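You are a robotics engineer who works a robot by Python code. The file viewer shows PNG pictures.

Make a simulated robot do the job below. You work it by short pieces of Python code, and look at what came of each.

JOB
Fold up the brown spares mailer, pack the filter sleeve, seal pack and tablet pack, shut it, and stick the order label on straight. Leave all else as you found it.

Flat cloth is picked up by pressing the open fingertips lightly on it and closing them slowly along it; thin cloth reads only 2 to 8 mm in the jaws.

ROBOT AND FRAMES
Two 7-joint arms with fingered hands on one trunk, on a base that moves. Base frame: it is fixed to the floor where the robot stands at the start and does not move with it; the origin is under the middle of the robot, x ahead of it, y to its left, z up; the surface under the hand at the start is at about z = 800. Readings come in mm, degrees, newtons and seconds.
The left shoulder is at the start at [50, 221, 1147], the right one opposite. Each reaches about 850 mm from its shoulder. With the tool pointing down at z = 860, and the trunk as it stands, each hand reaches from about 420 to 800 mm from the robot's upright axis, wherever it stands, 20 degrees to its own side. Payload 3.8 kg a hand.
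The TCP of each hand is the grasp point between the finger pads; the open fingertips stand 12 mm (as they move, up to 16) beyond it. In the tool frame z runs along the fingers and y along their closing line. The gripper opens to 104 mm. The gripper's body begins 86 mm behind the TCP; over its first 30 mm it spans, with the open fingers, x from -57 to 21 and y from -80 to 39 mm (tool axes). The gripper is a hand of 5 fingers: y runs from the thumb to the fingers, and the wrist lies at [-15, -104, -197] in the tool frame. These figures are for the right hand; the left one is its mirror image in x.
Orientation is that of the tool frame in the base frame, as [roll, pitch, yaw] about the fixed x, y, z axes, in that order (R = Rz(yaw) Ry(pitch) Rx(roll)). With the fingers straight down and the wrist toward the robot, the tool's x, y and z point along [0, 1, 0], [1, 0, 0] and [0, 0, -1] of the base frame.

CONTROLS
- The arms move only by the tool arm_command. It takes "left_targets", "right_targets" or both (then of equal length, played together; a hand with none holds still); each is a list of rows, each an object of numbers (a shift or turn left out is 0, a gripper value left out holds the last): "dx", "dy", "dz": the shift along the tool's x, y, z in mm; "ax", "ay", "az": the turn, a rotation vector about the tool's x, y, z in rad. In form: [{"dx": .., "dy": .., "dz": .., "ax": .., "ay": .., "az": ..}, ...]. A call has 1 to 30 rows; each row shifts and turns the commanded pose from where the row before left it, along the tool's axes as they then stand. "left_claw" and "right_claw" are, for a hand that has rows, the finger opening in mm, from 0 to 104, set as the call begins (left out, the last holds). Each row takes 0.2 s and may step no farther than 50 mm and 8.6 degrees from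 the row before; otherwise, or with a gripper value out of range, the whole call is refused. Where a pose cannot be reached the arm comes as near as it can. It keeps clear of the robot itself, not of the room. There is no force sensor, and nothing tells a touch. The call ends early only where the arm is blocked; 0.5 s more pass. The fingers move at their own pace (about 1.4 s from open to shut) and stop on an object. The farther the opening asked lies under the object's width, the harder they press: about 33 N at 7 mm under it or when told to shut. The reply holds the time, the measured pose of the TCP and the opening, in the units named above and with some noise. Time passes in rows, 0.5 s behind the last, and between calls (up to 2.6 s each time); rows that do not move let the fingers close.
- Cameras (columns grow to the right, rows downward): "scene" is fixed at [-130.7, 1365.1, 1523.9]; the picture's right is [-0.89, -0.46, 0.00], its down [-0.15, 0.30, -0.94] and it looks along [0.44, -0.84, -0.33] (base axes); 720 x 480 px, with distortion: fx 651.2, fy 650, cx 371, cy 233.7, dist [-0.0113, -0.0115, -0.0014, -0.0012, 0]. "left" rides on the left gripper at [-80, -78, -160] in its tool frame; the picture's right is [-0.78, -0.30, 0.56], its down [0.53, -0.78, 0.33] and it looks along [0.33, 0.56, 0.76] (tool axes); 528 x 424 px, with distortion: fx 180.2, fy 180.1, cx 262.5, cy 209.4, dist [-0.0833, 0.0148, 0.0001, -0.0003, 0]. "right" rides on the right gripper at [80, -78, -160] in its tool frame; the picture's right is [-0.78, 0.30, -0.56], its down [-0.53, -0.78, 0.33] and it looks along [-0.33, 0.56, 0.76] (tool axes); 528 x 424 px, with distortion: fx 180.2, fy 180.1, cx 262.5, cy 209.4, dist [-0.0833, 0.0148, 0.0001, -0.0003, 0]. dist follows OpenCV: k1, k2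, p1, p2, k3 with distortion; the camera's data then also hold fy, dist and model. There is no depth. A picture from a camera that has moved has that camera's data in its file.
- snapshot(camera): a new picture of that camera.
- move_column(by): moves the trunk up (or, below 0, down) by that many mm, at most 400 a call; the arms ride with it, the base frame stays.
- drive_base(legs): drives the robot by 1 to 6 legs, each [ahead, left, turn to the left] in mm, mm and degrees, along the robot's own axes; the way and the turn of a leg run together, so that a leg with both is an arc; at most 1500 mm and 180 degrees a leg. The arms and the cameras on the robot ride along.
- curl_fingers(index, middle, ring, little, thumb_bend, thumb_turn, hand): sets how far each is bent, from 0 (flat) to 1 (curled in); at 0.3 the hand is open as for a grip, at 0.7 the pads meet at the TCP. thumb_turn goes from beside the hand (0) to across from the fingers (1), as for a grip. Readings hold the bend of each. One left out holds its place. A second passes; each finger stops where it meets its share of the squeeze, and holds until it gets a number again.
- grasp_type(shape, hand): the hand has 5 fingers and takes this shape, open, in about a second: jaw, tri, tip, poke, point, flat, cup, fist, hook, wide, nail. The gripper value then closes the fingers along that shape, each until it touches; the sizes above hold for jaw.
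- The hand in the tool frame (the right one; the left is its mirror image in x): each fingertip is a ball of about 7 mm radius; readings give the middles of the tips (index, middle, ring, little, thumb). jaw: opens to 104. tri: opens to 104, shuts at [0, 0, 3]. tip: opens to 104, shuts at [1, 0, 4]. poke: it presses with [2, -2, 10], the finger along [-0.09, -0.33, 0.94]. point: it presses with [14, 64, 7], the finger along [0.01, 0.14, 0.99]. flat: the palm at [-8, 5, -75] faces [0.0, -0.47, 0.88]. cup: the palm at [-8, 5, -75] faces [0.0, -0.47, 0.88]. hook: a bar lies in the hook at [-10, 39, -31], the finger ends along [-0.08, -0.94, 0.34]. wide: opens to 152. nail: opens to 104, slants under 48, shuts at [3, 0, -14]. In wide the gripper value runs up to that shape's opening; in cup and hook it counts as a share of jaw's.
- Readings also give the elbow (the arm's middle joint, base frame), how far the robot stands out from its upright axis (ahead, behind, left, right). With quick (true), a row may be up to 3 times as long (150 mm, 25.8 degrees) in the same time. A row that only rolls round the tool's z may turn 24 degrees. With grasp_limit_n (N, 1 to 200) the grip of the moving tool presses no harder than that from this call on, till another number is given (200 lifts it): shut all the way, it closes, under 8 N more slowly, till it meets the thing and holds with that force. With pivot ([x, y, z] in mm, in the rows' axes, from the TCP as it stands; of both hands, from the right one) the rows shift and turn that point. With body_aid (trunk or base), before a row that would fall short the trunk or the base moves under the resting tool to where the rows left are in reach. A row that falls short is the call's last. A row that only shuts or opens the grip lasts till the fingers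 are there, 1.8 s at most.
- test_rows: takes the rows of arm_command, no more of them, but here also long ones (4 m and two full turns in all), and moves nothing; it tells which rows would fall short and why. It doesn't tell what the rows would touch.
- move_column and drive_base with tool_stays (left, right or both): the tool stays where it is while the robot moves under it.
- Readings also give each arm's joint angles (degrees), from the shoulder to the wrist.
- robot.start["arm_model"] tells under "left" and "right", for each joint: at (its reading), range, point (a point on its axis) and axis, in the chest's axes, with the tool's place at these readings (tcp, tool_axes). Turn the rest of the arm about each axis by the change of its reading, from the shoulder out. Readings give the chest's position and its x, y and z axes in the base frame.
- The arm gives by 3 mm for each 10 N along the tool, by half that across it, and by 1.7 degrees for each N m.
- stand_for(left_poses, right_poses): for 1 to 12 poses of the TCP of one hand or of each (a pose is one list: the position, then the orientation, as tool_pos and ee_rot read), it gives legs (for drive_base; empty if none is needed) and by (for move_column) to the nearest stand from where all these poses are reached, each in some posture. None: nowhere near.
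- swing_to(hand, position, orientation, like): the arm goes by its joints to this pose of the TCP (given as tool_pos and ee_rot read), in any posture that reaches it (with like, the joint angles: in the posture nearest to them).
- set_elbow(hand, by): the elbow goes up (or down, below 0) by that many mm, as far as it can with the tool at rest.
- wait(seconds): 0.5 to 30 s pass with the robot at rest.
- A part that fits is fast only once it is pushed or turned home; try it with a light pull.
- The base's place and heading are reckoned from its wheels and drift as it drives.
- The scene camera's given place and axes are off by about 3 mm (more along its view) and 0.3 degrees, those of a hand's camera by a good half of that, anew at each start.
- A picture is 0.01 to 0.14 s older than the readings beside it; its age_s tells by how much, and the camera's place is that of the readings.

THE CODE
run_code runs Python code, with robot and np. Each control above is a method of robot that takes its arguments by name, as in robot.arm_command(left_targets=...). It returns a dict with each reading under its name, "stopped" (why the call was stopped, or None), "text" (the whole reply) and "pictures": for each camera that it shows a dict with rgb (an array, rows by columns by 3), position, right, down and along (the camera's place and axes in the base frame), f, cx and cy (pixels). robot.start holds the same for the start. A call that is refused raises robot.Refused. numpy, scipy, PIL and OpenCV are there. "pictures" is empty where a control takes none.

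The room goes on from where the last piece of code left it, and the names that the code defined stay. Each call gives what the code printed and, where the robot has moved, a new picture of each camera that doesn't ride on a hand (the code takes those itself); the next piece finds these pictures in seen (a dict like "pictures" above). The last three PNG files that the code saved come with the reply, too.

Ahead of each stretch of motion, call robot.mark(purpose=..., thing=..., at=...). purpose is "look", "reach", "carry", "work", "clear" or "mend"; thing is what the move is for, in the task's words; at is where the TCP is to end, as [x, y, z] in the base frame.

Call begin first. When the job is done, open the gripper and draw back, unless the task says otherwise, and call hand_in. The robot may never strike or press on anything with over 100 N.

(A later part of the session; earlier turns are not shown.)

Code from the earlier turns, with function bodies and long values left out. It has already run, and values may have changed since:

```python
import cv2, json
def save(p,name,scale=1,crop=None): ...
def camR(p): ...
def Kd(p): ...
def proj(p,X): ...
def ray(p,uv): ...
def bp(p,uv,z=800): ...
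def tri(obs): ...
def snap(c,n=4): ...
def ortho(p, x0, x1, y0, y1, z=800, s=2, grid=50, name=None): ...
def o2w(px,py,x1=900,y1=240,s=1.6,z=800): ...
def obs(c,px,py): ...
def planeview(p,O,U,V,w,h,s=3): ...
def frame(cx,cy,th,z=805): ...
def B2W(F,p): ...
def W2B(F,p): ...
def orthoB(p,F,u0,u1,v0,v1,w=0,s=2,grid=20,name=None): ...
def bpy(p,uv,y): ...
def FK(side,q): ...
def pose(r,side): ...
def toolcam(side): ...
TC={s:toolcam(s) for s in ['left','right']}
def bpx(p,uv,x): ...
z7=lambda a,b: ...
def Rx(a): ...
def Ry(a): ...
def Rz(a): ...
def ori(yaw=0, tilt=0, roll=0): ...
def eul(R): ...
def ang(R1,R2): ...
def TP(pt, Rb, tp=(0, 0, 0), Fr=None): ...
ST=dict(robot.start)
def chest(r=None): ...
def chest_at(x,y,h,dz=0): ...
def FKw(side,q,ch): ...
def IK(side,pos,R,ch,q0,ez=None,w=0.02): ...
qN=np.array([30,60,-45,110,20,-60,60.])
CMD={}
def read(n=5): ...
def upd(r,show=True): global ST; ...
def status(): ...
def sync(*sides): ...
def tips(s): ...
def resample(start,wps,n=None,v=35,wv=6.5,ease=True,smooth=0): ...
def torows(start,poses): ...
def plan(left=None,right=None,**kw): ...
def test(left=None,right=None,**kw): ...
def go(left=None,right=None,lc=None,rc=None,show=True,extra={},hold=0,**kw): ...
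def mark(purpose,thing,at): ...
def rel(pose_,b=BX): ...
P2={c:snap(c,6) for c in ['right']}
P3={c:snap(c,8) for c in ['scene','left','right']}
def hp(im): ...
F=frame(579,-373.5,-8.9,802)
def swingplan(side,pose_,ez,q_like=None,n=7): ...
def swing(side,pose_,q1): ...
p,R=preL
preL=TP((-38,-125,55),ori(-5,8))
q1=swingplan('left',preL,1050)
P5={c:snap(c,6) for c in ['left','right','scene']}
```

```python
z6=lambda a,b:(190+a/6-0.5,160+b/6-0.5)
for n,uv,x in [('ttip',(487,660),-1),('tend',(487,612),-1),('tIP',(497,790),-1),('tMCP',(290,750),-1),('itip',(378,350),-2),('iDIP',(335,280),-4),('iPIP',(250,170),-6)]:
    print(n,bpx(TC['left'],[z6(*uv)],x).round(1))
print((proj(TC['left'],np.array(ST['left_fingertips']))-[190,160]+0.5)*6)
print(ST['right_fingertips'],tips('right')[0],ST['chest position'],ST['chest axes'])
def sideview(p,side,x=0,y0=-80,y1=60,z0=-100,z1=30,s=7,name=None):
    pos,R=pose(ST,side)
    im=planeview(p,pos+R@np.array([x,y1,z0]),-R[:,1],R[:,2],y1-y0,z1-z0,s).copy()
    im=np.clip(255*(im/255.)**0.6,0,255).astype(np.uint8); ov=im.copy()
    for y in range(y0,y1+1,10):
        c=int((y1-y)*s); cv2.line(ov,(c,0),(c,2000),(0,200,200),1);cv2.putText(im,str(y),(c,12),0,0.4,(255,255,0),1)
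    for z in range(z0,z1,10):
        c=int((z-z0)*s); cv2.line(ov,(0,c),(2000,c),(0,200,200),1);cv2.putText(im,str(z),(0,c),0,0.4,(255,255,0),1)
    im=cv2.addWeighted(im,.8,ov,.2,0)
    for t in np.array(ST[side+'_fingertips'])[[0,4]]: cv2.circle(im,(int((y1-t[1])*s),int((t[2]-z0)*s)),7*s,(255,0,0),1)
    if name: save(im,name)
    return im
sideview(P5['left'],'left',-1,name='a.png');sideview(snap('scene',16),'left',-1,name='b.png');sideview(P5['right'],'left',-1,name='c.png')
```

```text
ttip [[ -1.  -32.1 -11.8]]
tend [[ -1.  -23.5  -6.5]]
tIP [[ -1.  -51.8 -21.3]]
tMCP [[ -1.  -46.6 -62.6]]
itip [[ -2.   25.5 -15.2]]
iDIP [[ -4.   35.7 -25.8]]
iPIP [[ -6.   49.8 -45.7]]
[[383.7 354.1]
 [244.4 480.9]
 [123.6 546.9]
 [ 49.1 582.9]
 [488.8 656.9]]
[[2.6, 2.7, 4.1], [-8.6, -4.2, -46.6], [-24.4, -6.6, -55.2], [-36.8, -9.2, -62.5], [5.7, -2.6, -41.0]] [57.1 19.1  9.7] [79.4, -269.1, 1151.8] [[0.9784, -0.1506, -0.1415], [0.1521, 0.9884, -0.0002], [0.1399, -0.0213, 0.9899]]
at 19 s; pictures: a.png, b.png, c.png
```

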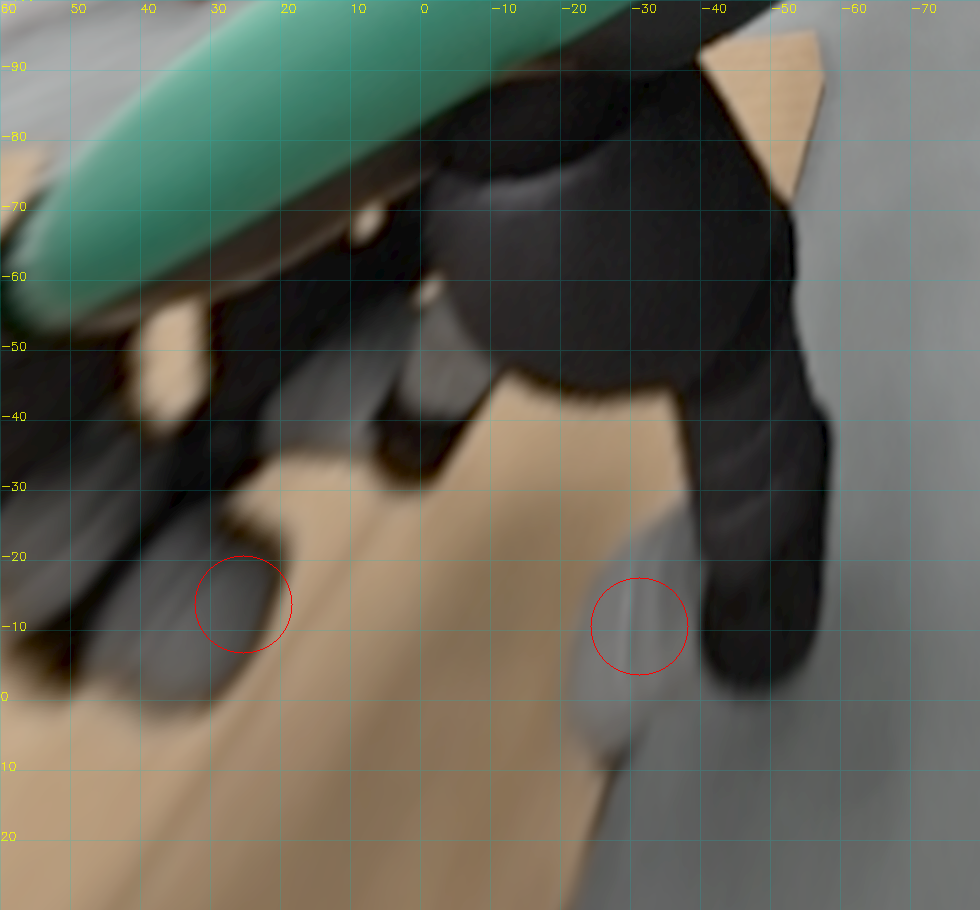

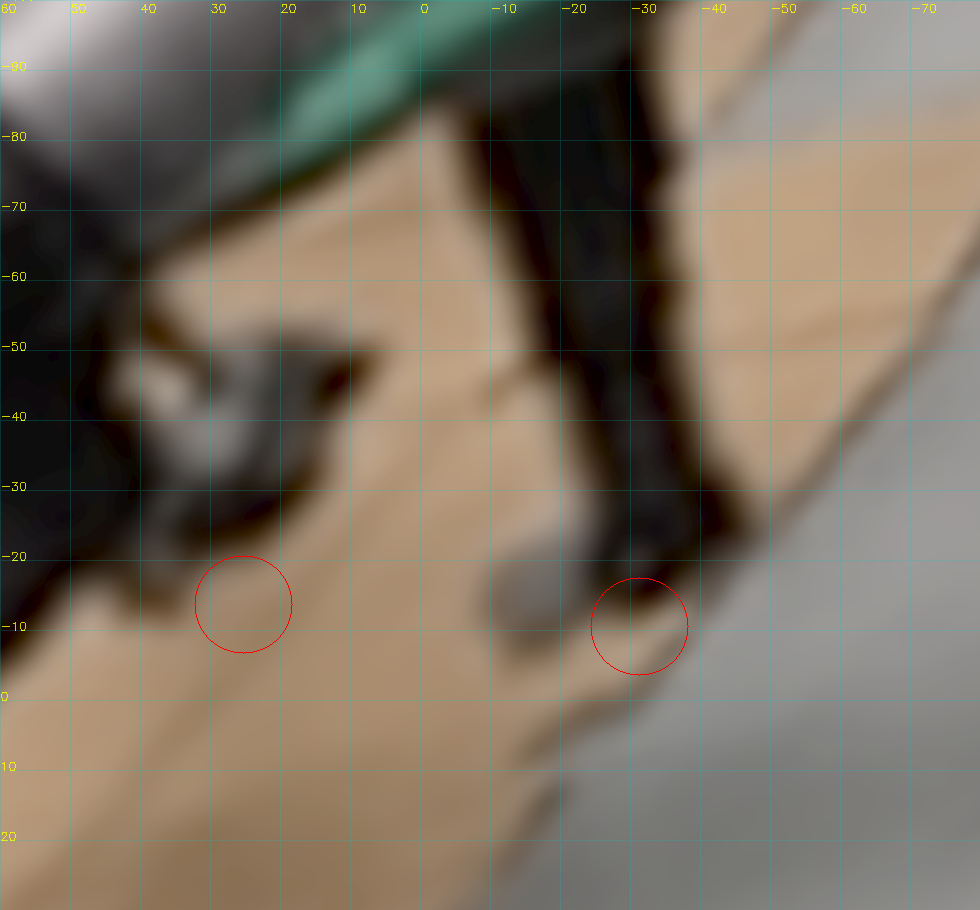

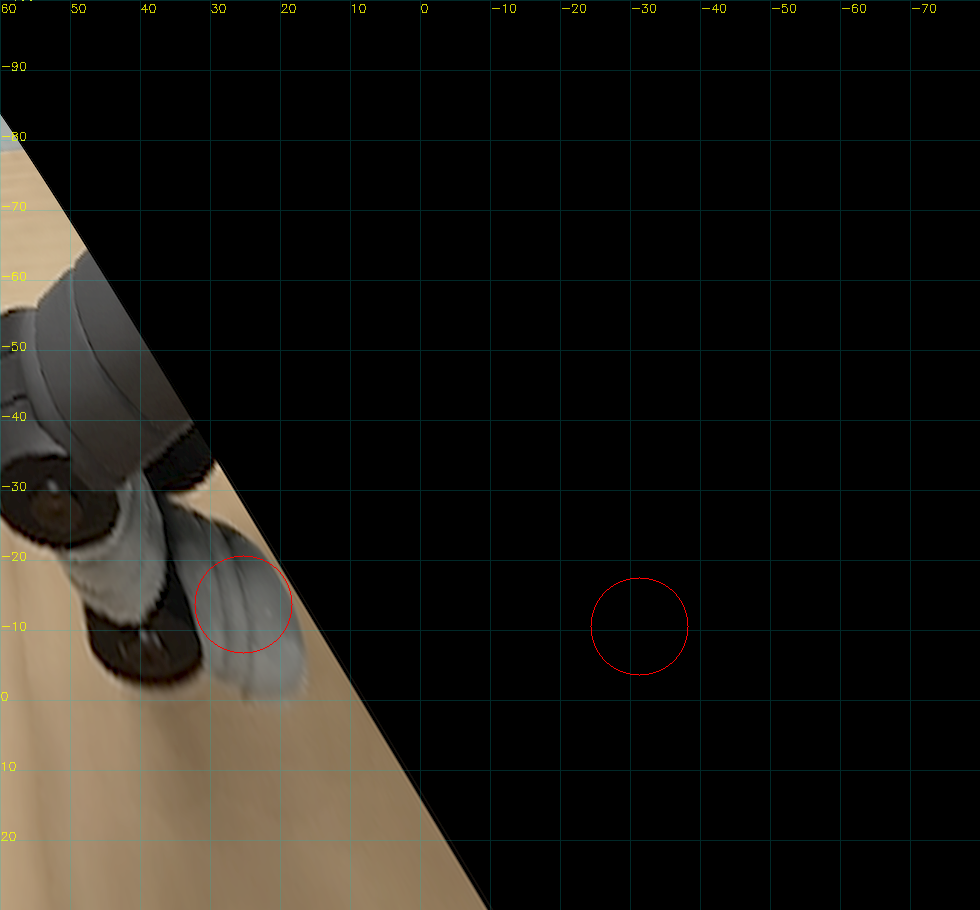

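```python
NAIL=np.array([0,-26,-1.])
oN=ori(-3,7)
mark('reach','front wall of the mailer',TP((-38,-164,0),oN,NAIL)[0])
def nailpos(s='left',tp=None):
    p,R=pose(ST,s); return W2B(F,p+R@(NAIL if tp is None else tp))
for w in (6,2,-1):
    go(left=[TP((-38,-164,w),oN,NAIL)],v=12,show=False)
    print(w,nailpos(),tips('left')[4],ST['left_fingertips'][4],ST['left_width'],tips('right')[0])
status()
P6={c:snap(c,6) for c in ['left']}
save(P6['left'],'l.png',6,(190,160,350,320)); orthoB(P6['left'],F,-140,140,-200,100,s=4,w=1.5,name='a.png')
```

```text
6 [ -38.  -164.     5.9] [ -38.  -167.8   19.7] [-0.2, -28.1, -15.1] 41.0 [64.1  8.2  9.3]
2 [ -38.4 -166.2    0.6] [ -38.4 -170.    14.4] [-0.2, -28.1, -15.1] 41.0 [60.7 13.   8.9]
-1 [ -37.7 -164.5   -1.1] [ -37.6 -168.3   12.7] [-0.2, -28.1, -15.1] 41.0 [59.7 14.7  9.5]
left box [ -36.2 -138.6    1.1] err [ 0.4 -0.5 -0.1] aerr [ 0.   0.2 -0.2] w 41.0 elbow [391.0, 48.6, 1006.2] q [ 67.  34. -96. 129.  11. -92.  93.]
right box [61.1 18.8 11.6] err [0.6 1.  4.6] aerr [0.1 0.2 0.1] w 0.1 elbow [261.6, -712.4, 1074.5] q [ 79.  47. -89. 102.  57. -46.  30.]
at 22 s; pictures: scene, l.png, a.png
```

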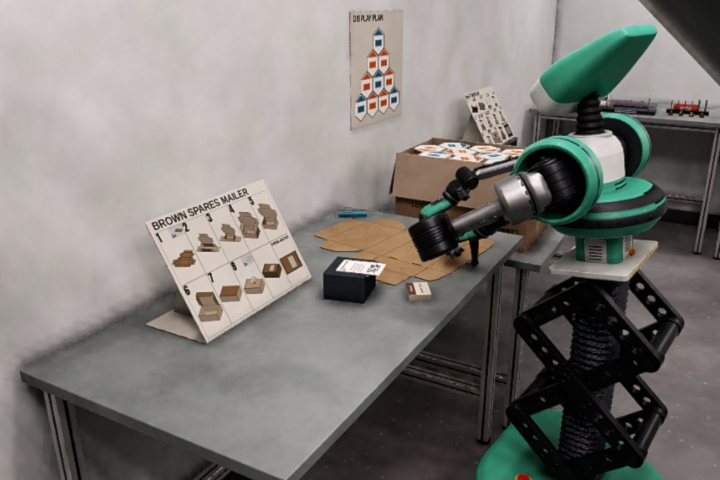

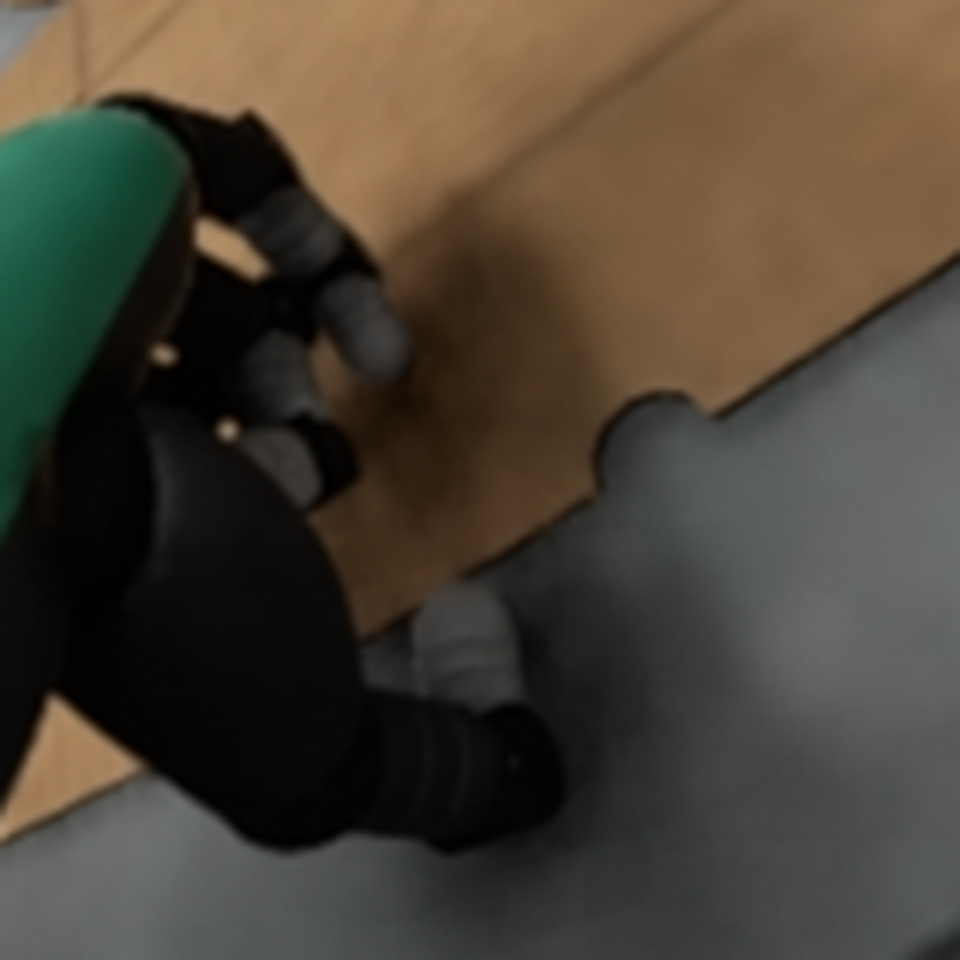

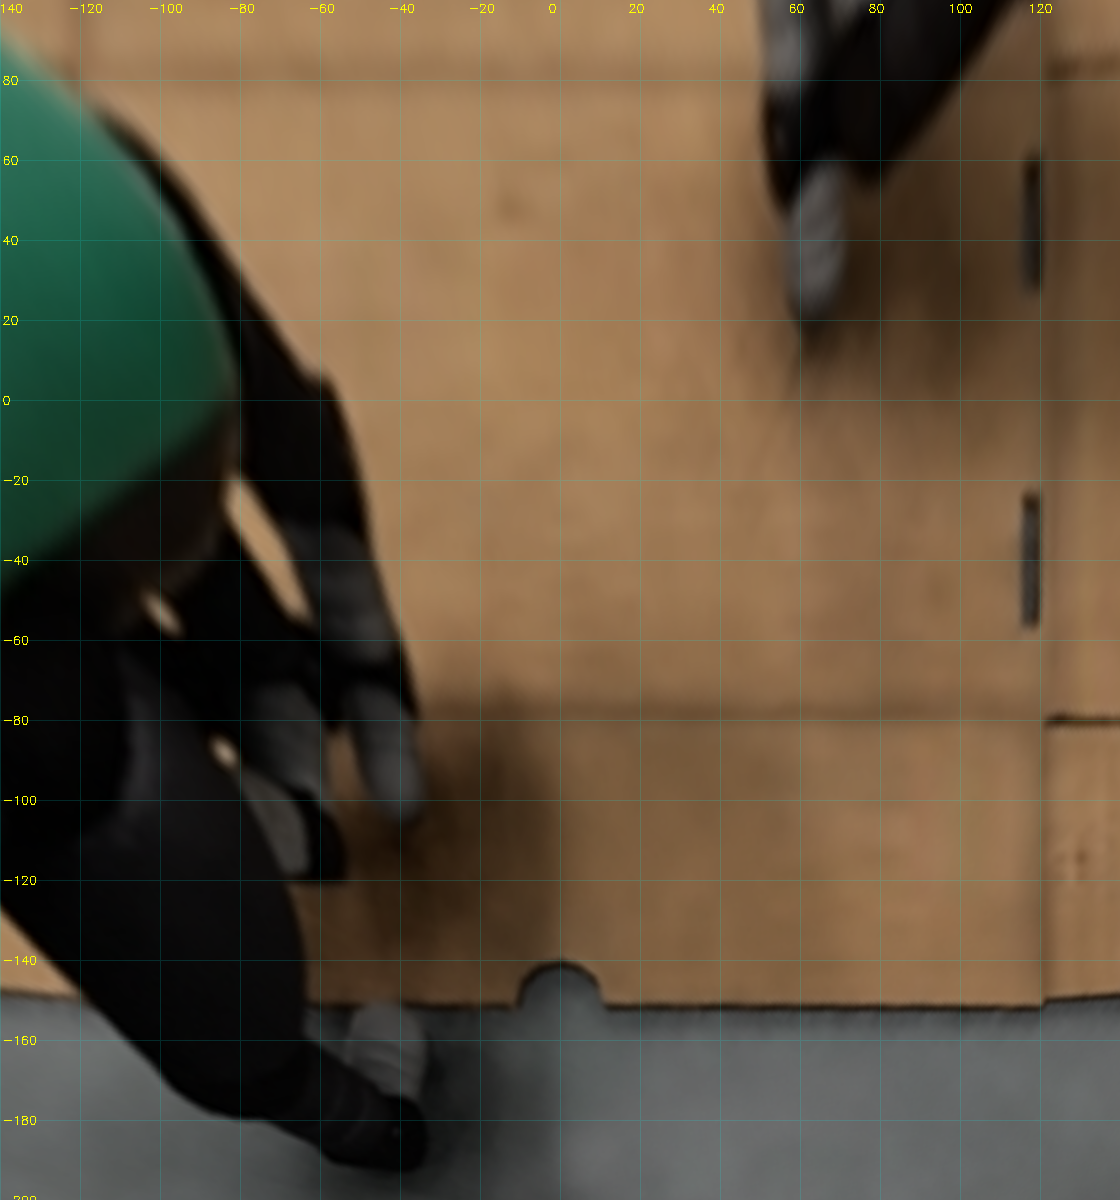

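```python
NAIL=np.array([0,-22,-5.])
for w in (0,-2):
    go(left=[TP((-38,-161,w),oN,NAIL)],v=12,show=False,hold=1)
    print(w,nailpos(),tips('left')[4],ST['left_fingertips'][4],ST['left_width'],tips('right')[0])
status()
```

```text
0 [ -36.7 -162.    -0.2] [ -36.9 -169.3    9.1] [-0.2, -28.1, -15.1] 41.0 [58.9 16.5  9.2]
-2 [ -38.8 -161.5   -1.8] [ -39.  -168.8    7.5] [-0.2, -28.1, -15.1] 41.0 [57.4 17.9  8.7]
left box [ -37.5 -139.1   -4.1] err [-0.7 -0.5  0.2] aerr [ 0.   0.2 -0.2] w 41.0 elbow [389.1, 50.3, 1008.4] q [ 67.  34. -97. 128.  11. -91.  94.]
right box [60.5 17.4 12.7] err [ 0.  -0.4  5.7] aerr [0.2 0.2 0.1] w 0.1 elbow [261.8, -713.8, 1073.8] q [ 79.  47. -89. 102.  57. -46.  30.]
at 24 s; pictures: scene
```

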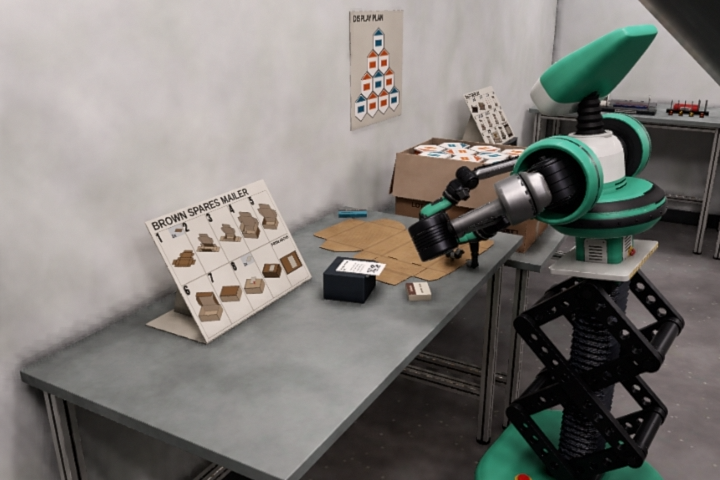

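```python
go(left=[TP((-38,-161,-4.5),oN,NAIL)],v=12,show=False,hold=1)
print(nailpos(),tips('left')[[0,4]],ST['left_fingertips'],ST['left_width'],tips('right')[0])
status()
P6={c:snap(c,6) for c in ['left']}
save(P6['left'],'l.png',6,(190,160,350,320))
p=P6['left']; print('cam-based', W2B(F,p['position']), W2B(F,CMD['left'][0]+CMD['left'][1]@[-80,-78,-160]))
```

```text
[ -36.4 -161.3   -3.6] [[ -31.9 -113.9   11.1]
 [ -36.6 -168.6    5.7]] [[-1.8, 27.0, -13.9], [8.7, -3.1, -47.1], [25.3, -6.4, -54.6], [37.4, -7.9, -62.0], [-0.2, -28.1, -15.1]] 40.7 [57.6 16.5  9.4]
left box [ -35.1 -138.9   -5.9] err [ 1.7 -0.3  0.9] aerr [-0.1  0.2 -0.2] w 40.7 elbow [391.1, 45.9, 1010.1] q [ 67.  34. -97. 128.  11. -91.  94.]
right box [60.5 17.6 12.5] err [ 0.  -0.2  5.5] aerr [0.2 0.2 0.1] w 0.1 elbow [265.1, -714.3, 1072.8] q [ 79.  47. -89. 102.  56. -46.  30.]
cam-based [  39.8 -239.3  142.9] [  38.  -239.6  142.5]
at 25 s; pictures: scene, l.png
```

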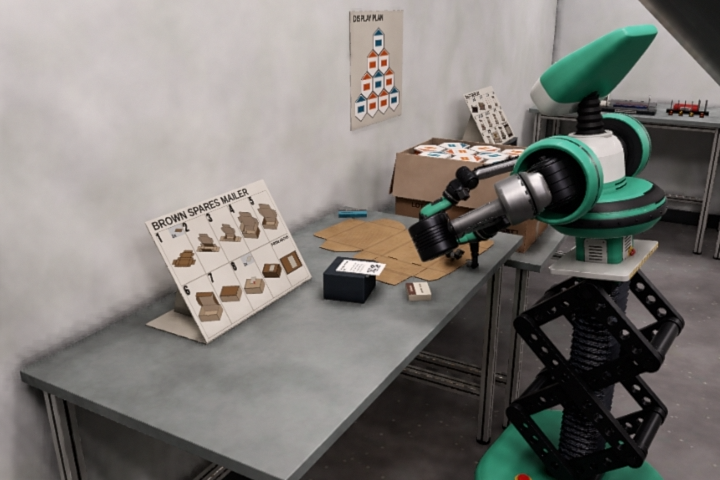

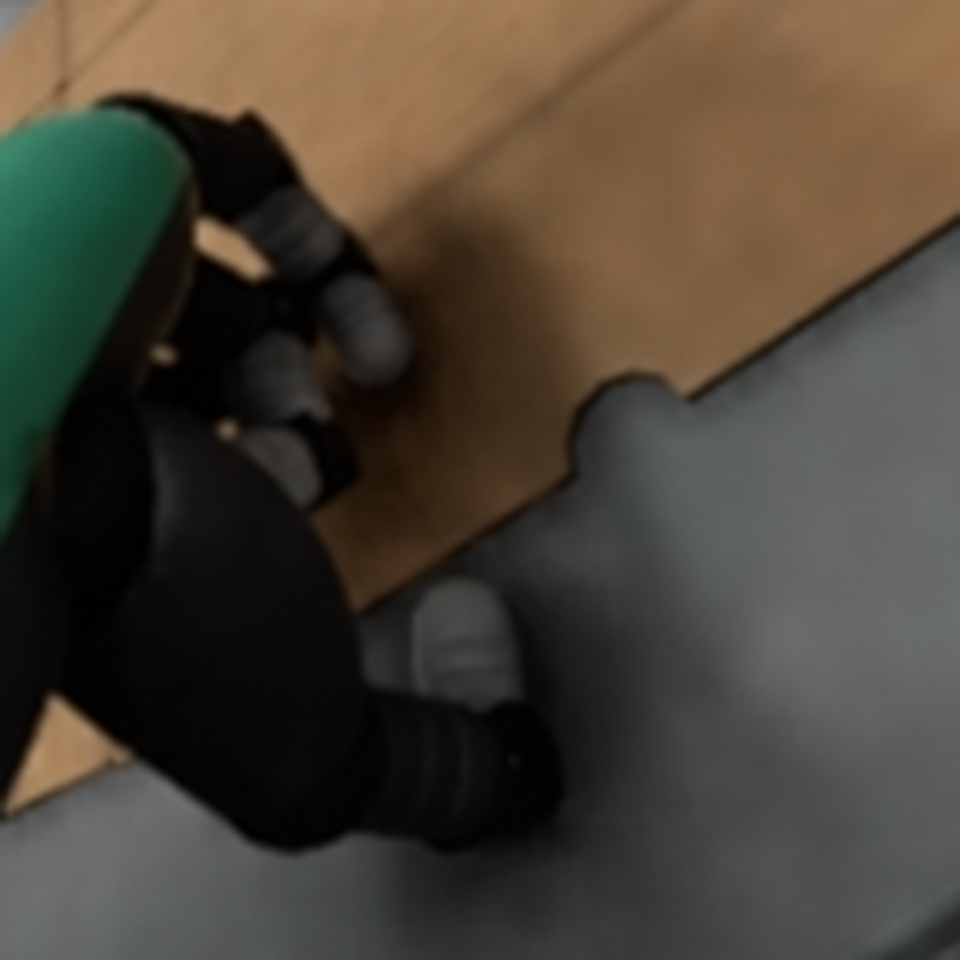

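```python
oN=ori(-3,11)
mark('work','front wall of the mailer',TP((-38,-146,-5),oN,NAIL)[0])
go(left=[TP((-38,-157,-5),oN,NAIL),TP((-38,-146,-5),oN,NAIL)],v=4,wv=3,show=False,hold=1)
print(nailpos(),tips('left')[[0,4]],ST['left_fingertips'],ST['left_width'],tips('right')[0])
status()
P6={c:snap(c,6) for c in ['left','right']}
save(P6['left'],'l.png',6,(190,160,350,320));orthoB(P6['left'],F,-140,140,-200,100,s=4,w=1.5,name='a.png');save(P6['right'],'r.png',2)
```

```text
[ -37.2 -146.6   -2. ] [[ -32.8 -100.2   15.7]
 [ -36.1 -155.3    6.6]] [[-1.8, 27.0, -13.9], [8.7, -3.1, -47.1], [25.3, -6.4, -54.6], [37.4, -7.9, -62.0], [-1.6, -28.9, -15.1]] 40.8 [57.7 19.2  8.4]
left box [ -35.9 -124.1   -2.9] err [ 0.9 -0.6  2.8] aerr [-0.4  0.1 -0.2] w 40.8 elbow [388.7, 45.3, 1010.6] q [ 67.  34. -98. 127.   7. -90.  94.]
right box [60.9 18.3 12.9] err [0.4 0.6 5.9] aerr [0.4 0.1 0.1] w 0.1 elbow [265.1, -714.3, 1072.8] q [ 79.  47. -89. 102.  56. -46.  30.]
at 26 s; pictures: scene, l.png, a.png, r.png
```

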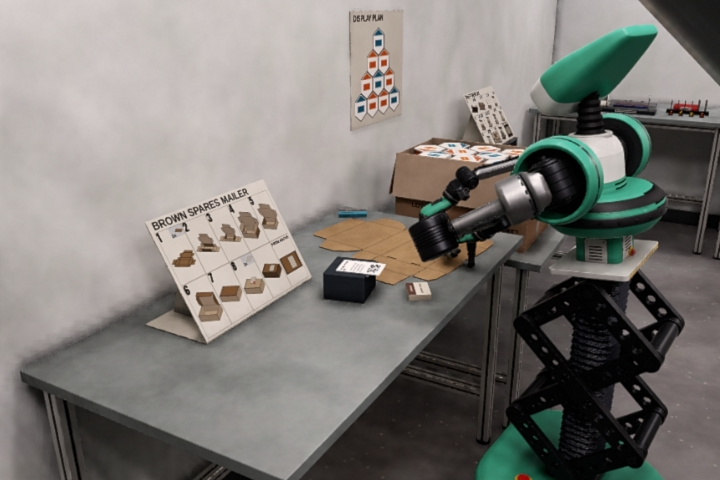

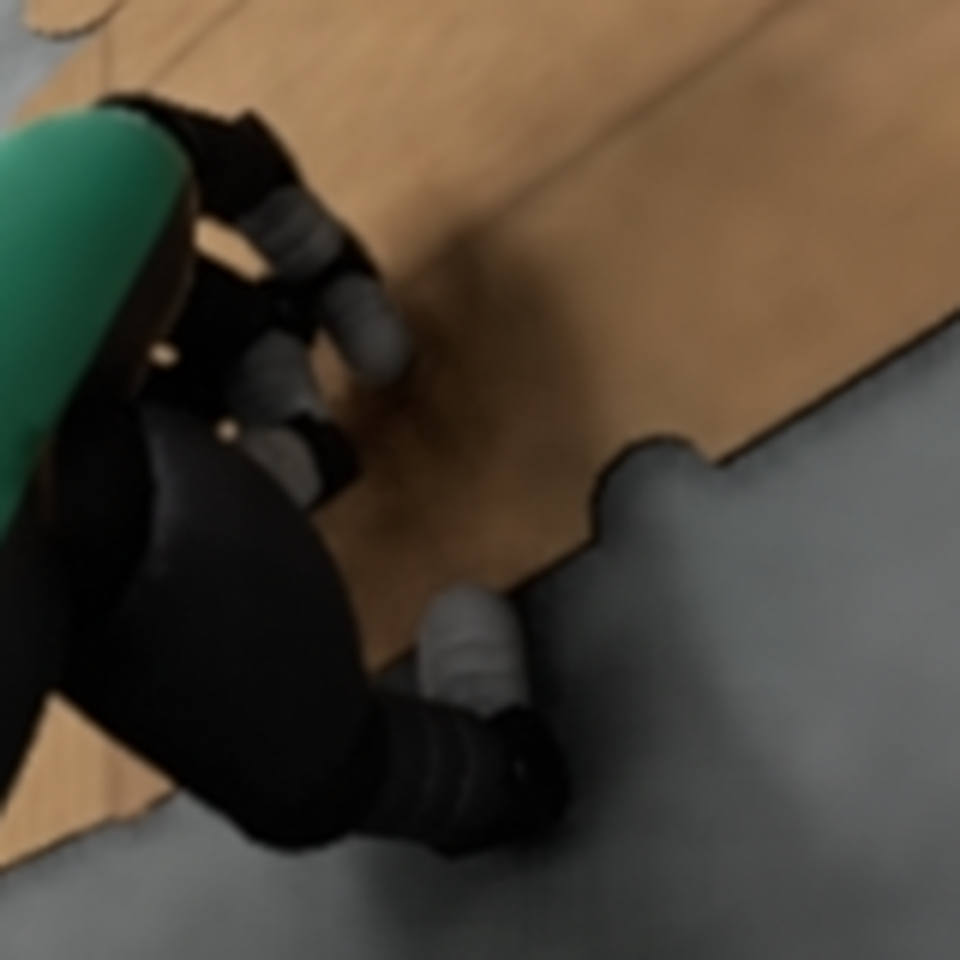

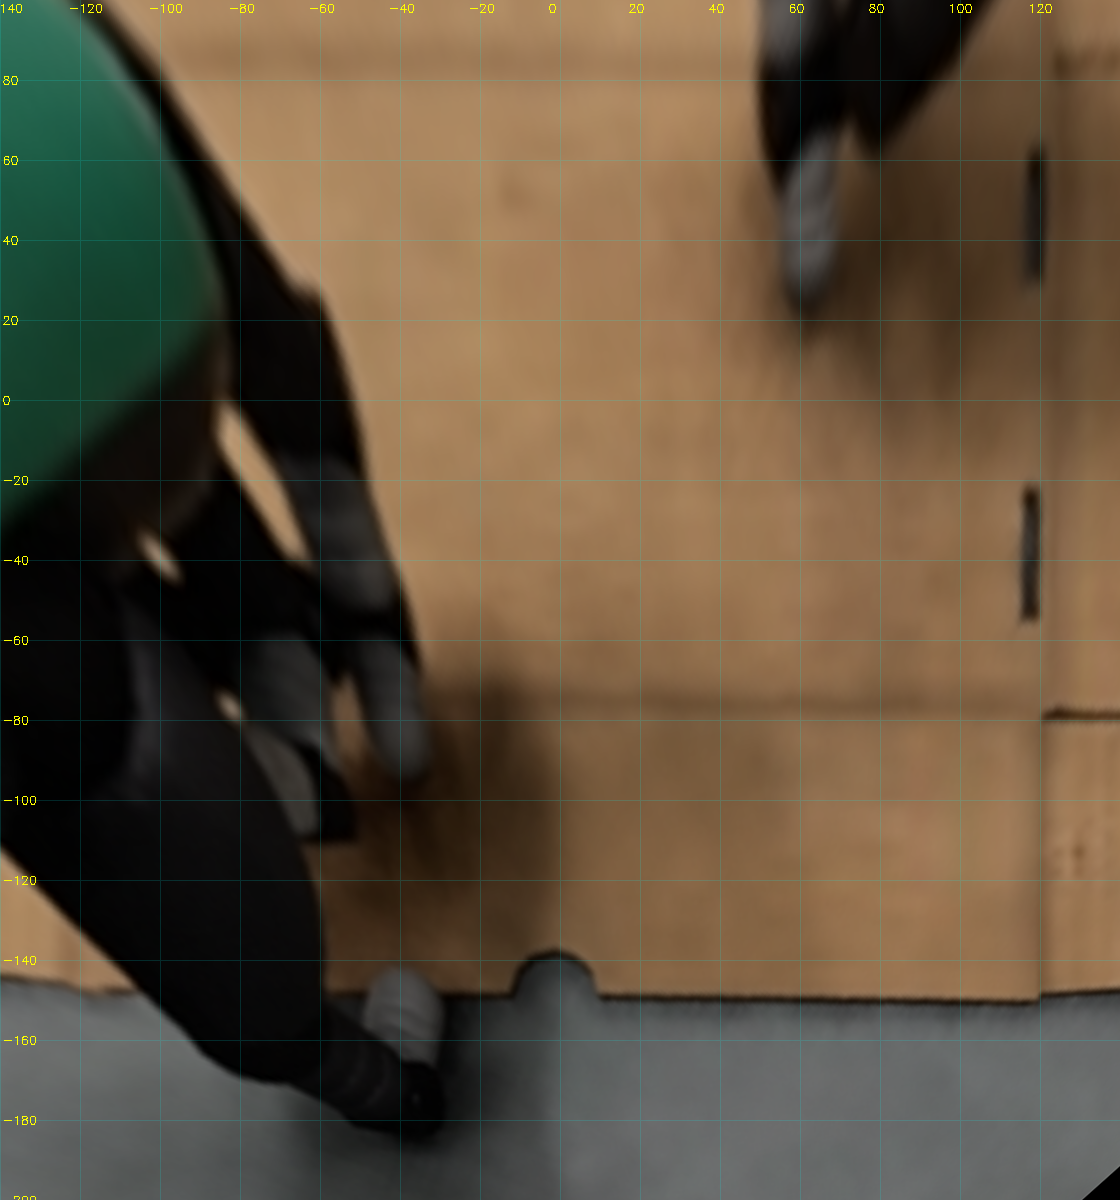

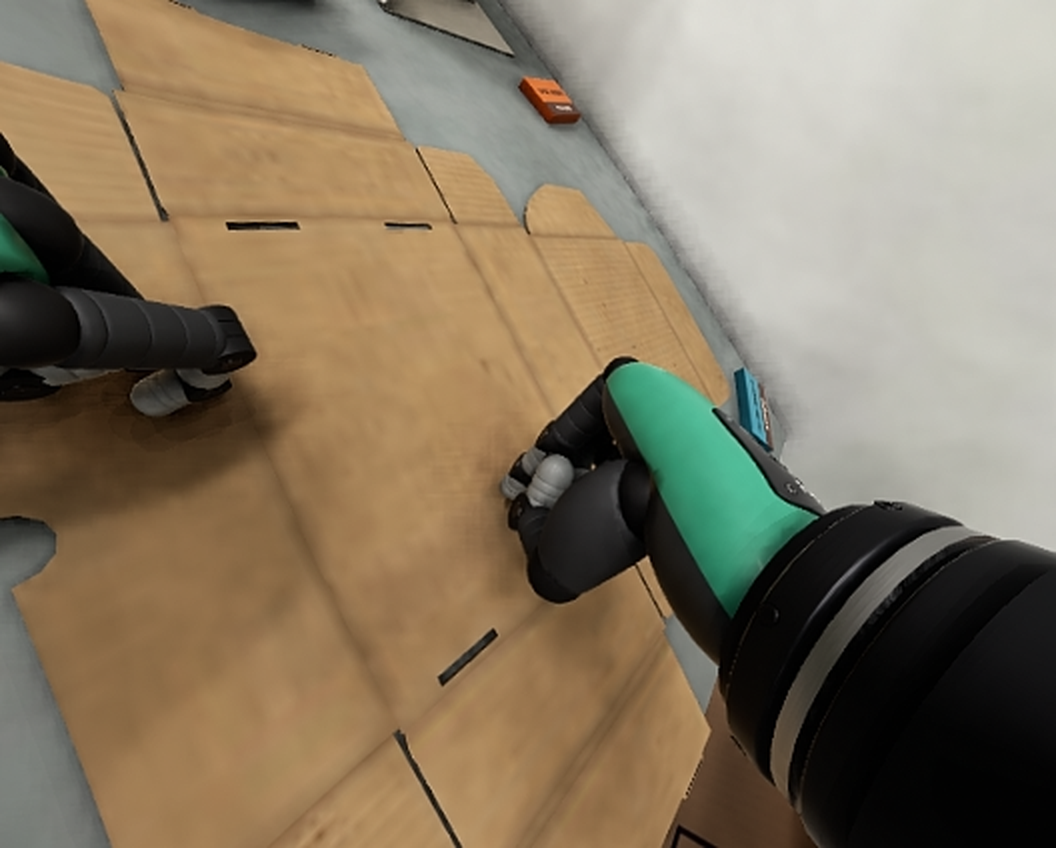

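```python
go(left=[TP((-38,-145,1),oN,NAIL),TP((-38,-143.5,8),oN,NAIL)],v=3,wv=3,show=False,hold=1)
print(nailpos(),tips('left')[[0,4]],ST['left_fingertips'],ST['left_width'],tips('right')[0])
status()
P6={c:snap(c,6) for c in ['left','right','scene']}
save(P6['left'],'l.png',6,(190,160,350,320));orthoB(P6['left'],F,-140,140,-200,100,s=4,w=1.5,name='a.png');save(P6['scene'],'s.png',6,(360,170,520,310))
```

```text
[ -36.8 -142.9    8.4] [[ -32.5  -96.6   26.5]
 [ -35.3 -150.1   17.2]] [[-1.8, 27.0, -13.9], [8.7, -3.1, -47.1], [25.3, -6.4, -54.6], [37.4, -7.9, -62.0], [-1.9, -27.3, -15.0]] 40.5 [58.4 19.7  7.1]
left box [ -35.6 -120.4    7.7] err [1.2 0.6 0.4] aerr [ 0.   0.1 -0.1] w 40.5 elbow [395.1, 47.0, 1013.5] q [ 68.  34. -96. 128.   8. -91.  94.]
right box [61.5 18.8 11.6] err [1.  1.1 4.6] aerr [0.3 0.2 0.1] w 0.1 elbow [263.7, -713.3, 1076.3] q [ 79.  47. -89. 102.  56. -46.  30.]
at 28 s; pictures: scene, l.png, a.png, s.png
```

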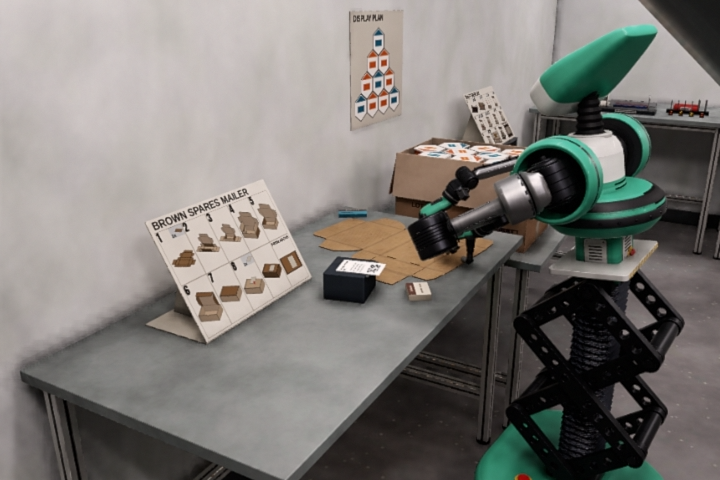

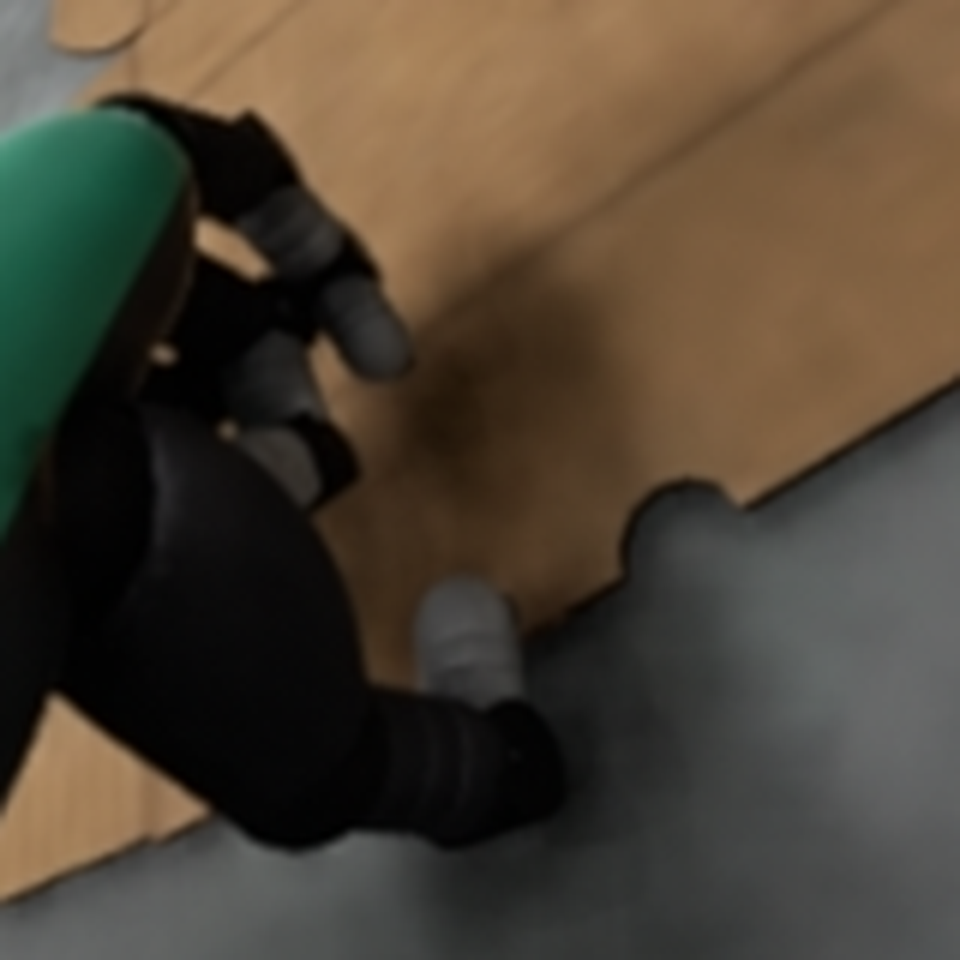

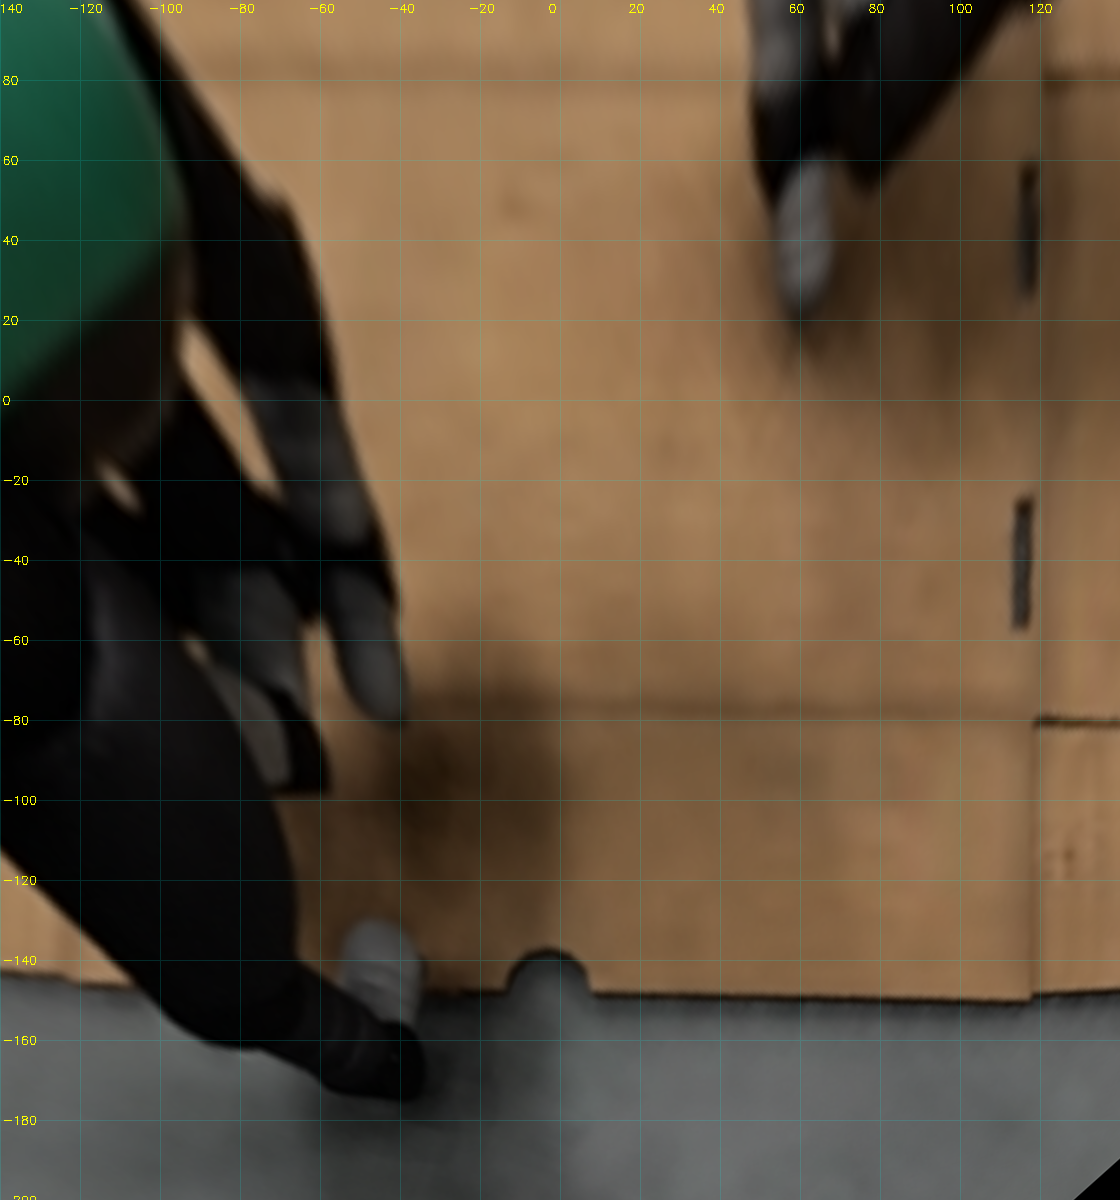

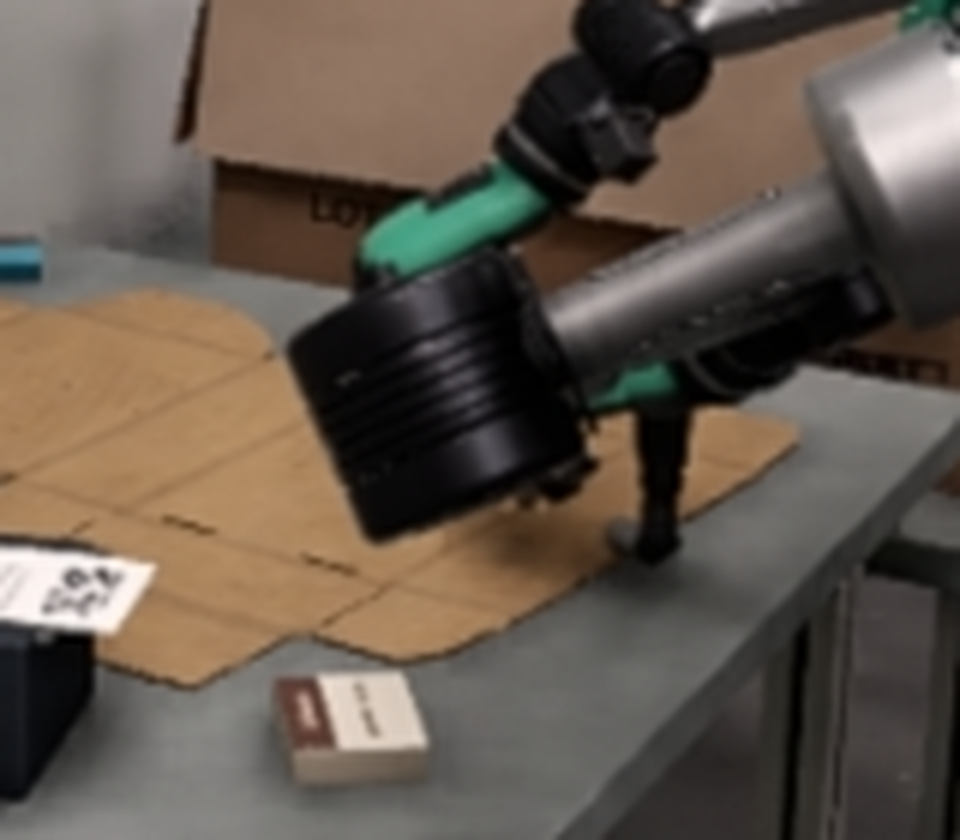

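```python
def gam(im,g=0.6): return np.clip(255*(im/255.)**g,0,255).astype(np.uint8)
def virt(p,target,up,half=30,s=12):
    # undistorted view centred on target, seen from camera p
    d=target-p['position']; d/=np.linalg.norm(d); U=np.cross(d,up);U/=np.linalg.norm(U);V=np.cross(d,U)
    im=gam(planeview(p,target-half*U-half*V,U,V,2*half,2*half,s)).copy()
    cv2.circle(im,(half*s,half*s),7*s,(255,0,0),1)
    return im,U,V,d
def toolpose_from_cam(p,side):
    Rc=camR(p); Rt=camR(TC[side]); R=Rc.T@Rt; return p['position']-R@TC[side]['position'],R
pr,Rr_=toolpose_from_cam(P3['right'],'right'); pl,Rl_=toolpose_from_cam(P3['left'],'left')
ims=[]
for cam,pp,RR,t in [(P3['left'],pr,Rr_,[6.2,57.7,2.4]),(P3['right'],pl,Rl_,[0.1,-59.2,1.9]),(P3['right'],pl,Rl_,[-5.8,57.9,2.6]),(P3['right'],pr,Rr_,[-0.1,-58.6,2.4])]:
    im,U,V,d=virt(cam,pp+RR@np.array(t),np.array([0,0,1.]),25,12); ims.append(im); print((U@RR).round(2).tolist(),(V@RR).round(2).tolist(),(d@RR).round(2).tolist())
save(np.vstack([np.hstack(ims[:2]),np.hstack(ims[2:])]),'a.png')
pl,Rl_=toolpose_from_cam(P5['left'],'left')
im,U,V,d=virt(P5['right'],pl+Rl_@np.array([-2,25.2,-13.6]),np.array([0,0,1.]),30,12);print((U@Rl_).round(2).tolist(),(V@Rl_).round(2).tolist(),(d@Rl_).round(2).tolist())
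pr,Rr_=toolpose_from_cam(P6['right'],'right')
im2,U,V,d=virt(P6['left'],pr+Rr_@np.array([2.6,2,4]),np.array([0,0,1.]),30,12);print((U@Rr_).round(2).tolist(),(V@Rr_).round(2).tolist(),(d@Rr_).round(2).tolist())
save(np.hstack([im,im2]),'b.png')
```

```text
[-0.02, -1.0, -0.0] [0.77, -0.02, 0.63] [-0.63, 0.01, 0.77]
[-0.4, 0.92, 0.0] [-0.46, -0.2, 0.87] [0.79, 0.34, 0.5]
[-0.71, 0.71, 0.0] [-0.29, -0.3, 0.91] [0.64, 0.64, 0.42]
[-0.24, -0.97, -0.0] [0.86, -0.22, 0.45] [-0.44, 0.11, 0.89]
[0.38, 0.91, 0.17] [-0.79, 0.22, 0.57] [0.48, -0.34, 0.81]
[-0.77, -0.63, -0.01] [0.31, -0.38, 0.87] [-0.55, 0.67, 0.49]
at 28 s; pictures: a.png, b.png
```

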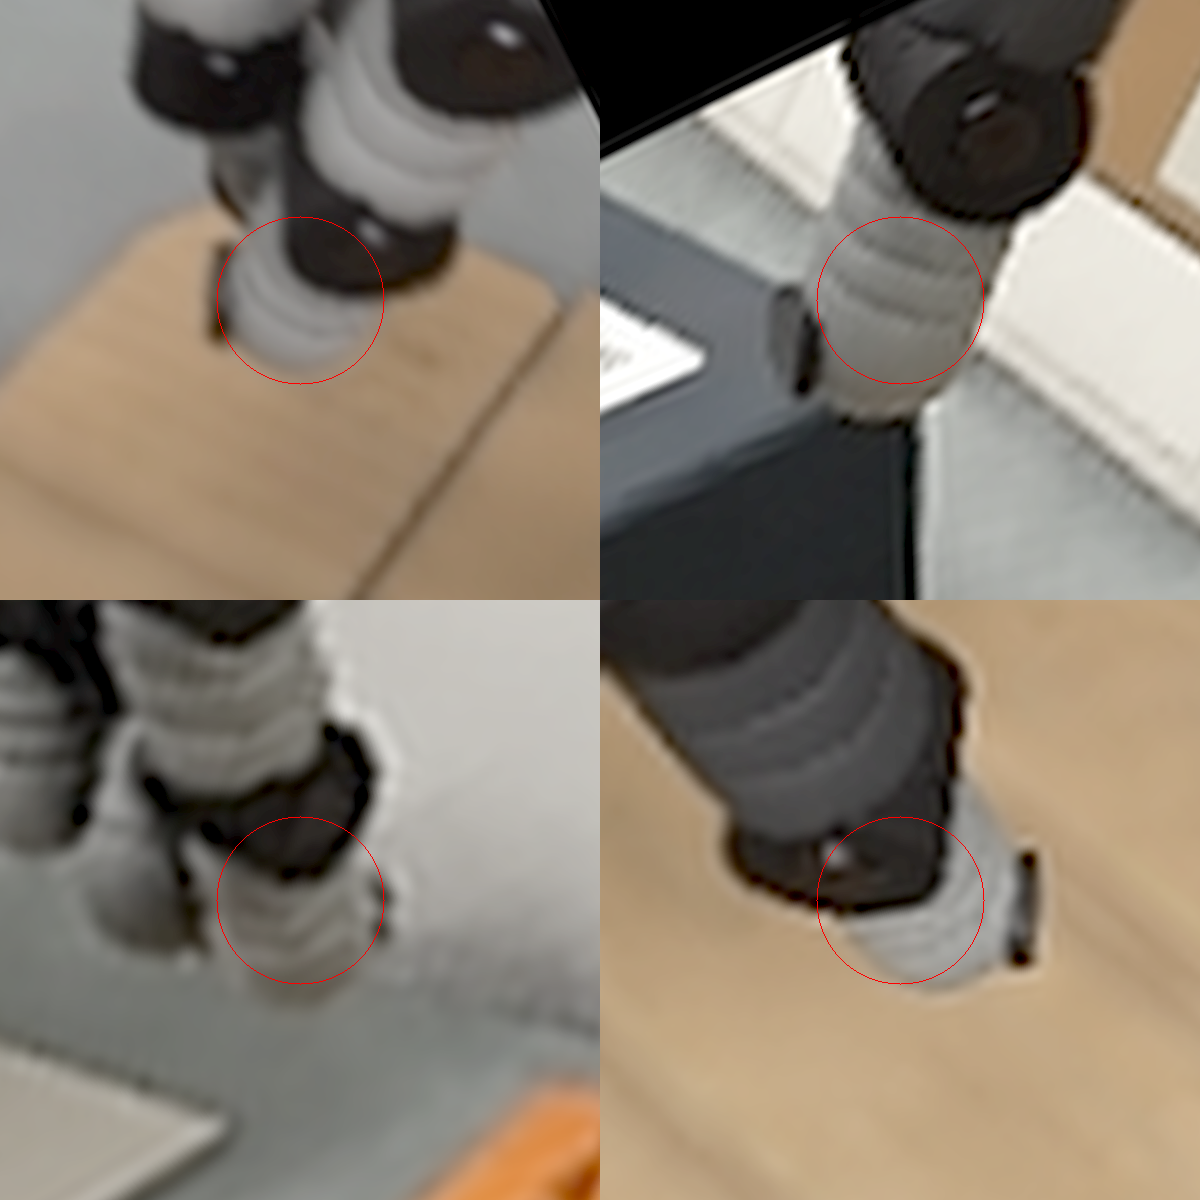

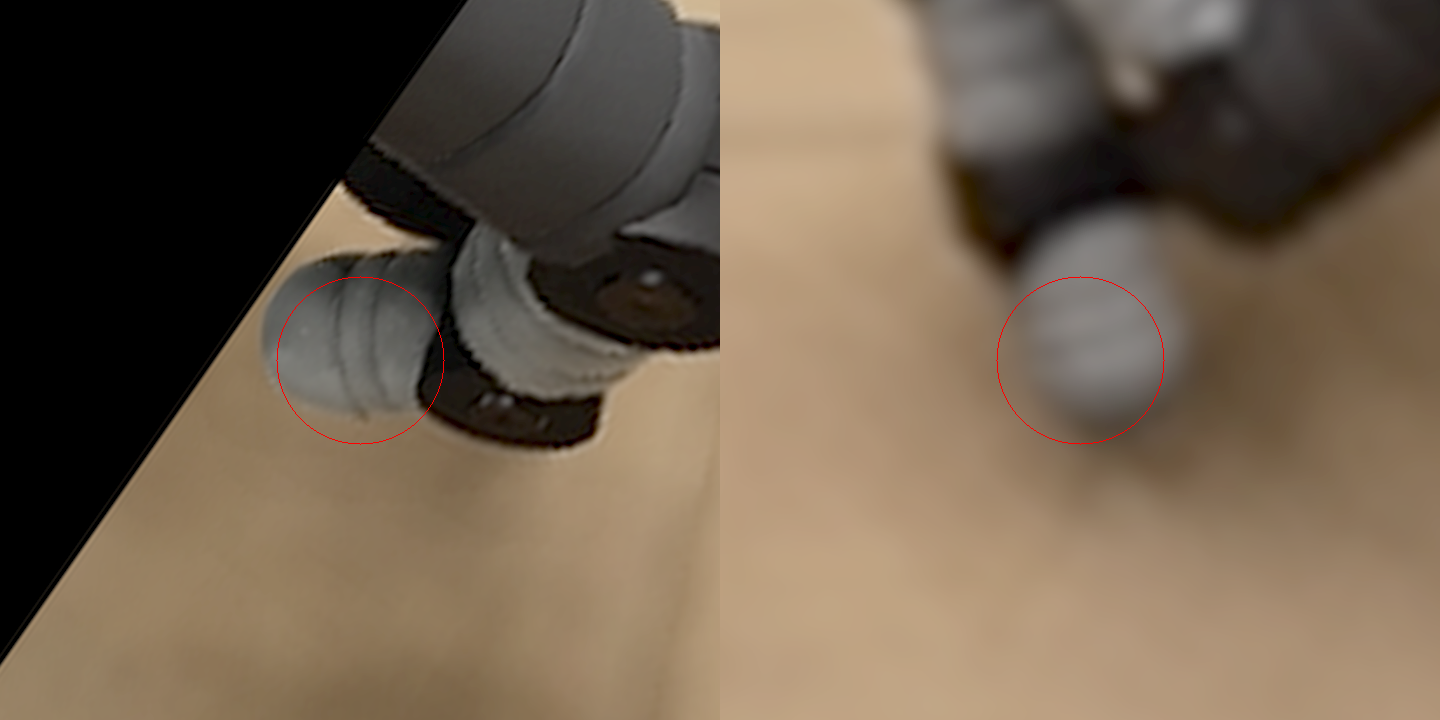

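```python
ortho(P3['right'],320,720,-720,-20,z=800,s=1.9,grid=20,name='a.png')
ortho(P3['left'],380,800,-240,80,z=800,s=3,grid=20,name='b.png')
ortho(P2['right'],330,800,-300,100,z=800,s=2.8,grid=20,name='c.png')
```

```text
at 28 s; pictures: a.png, b.png, c.png
```

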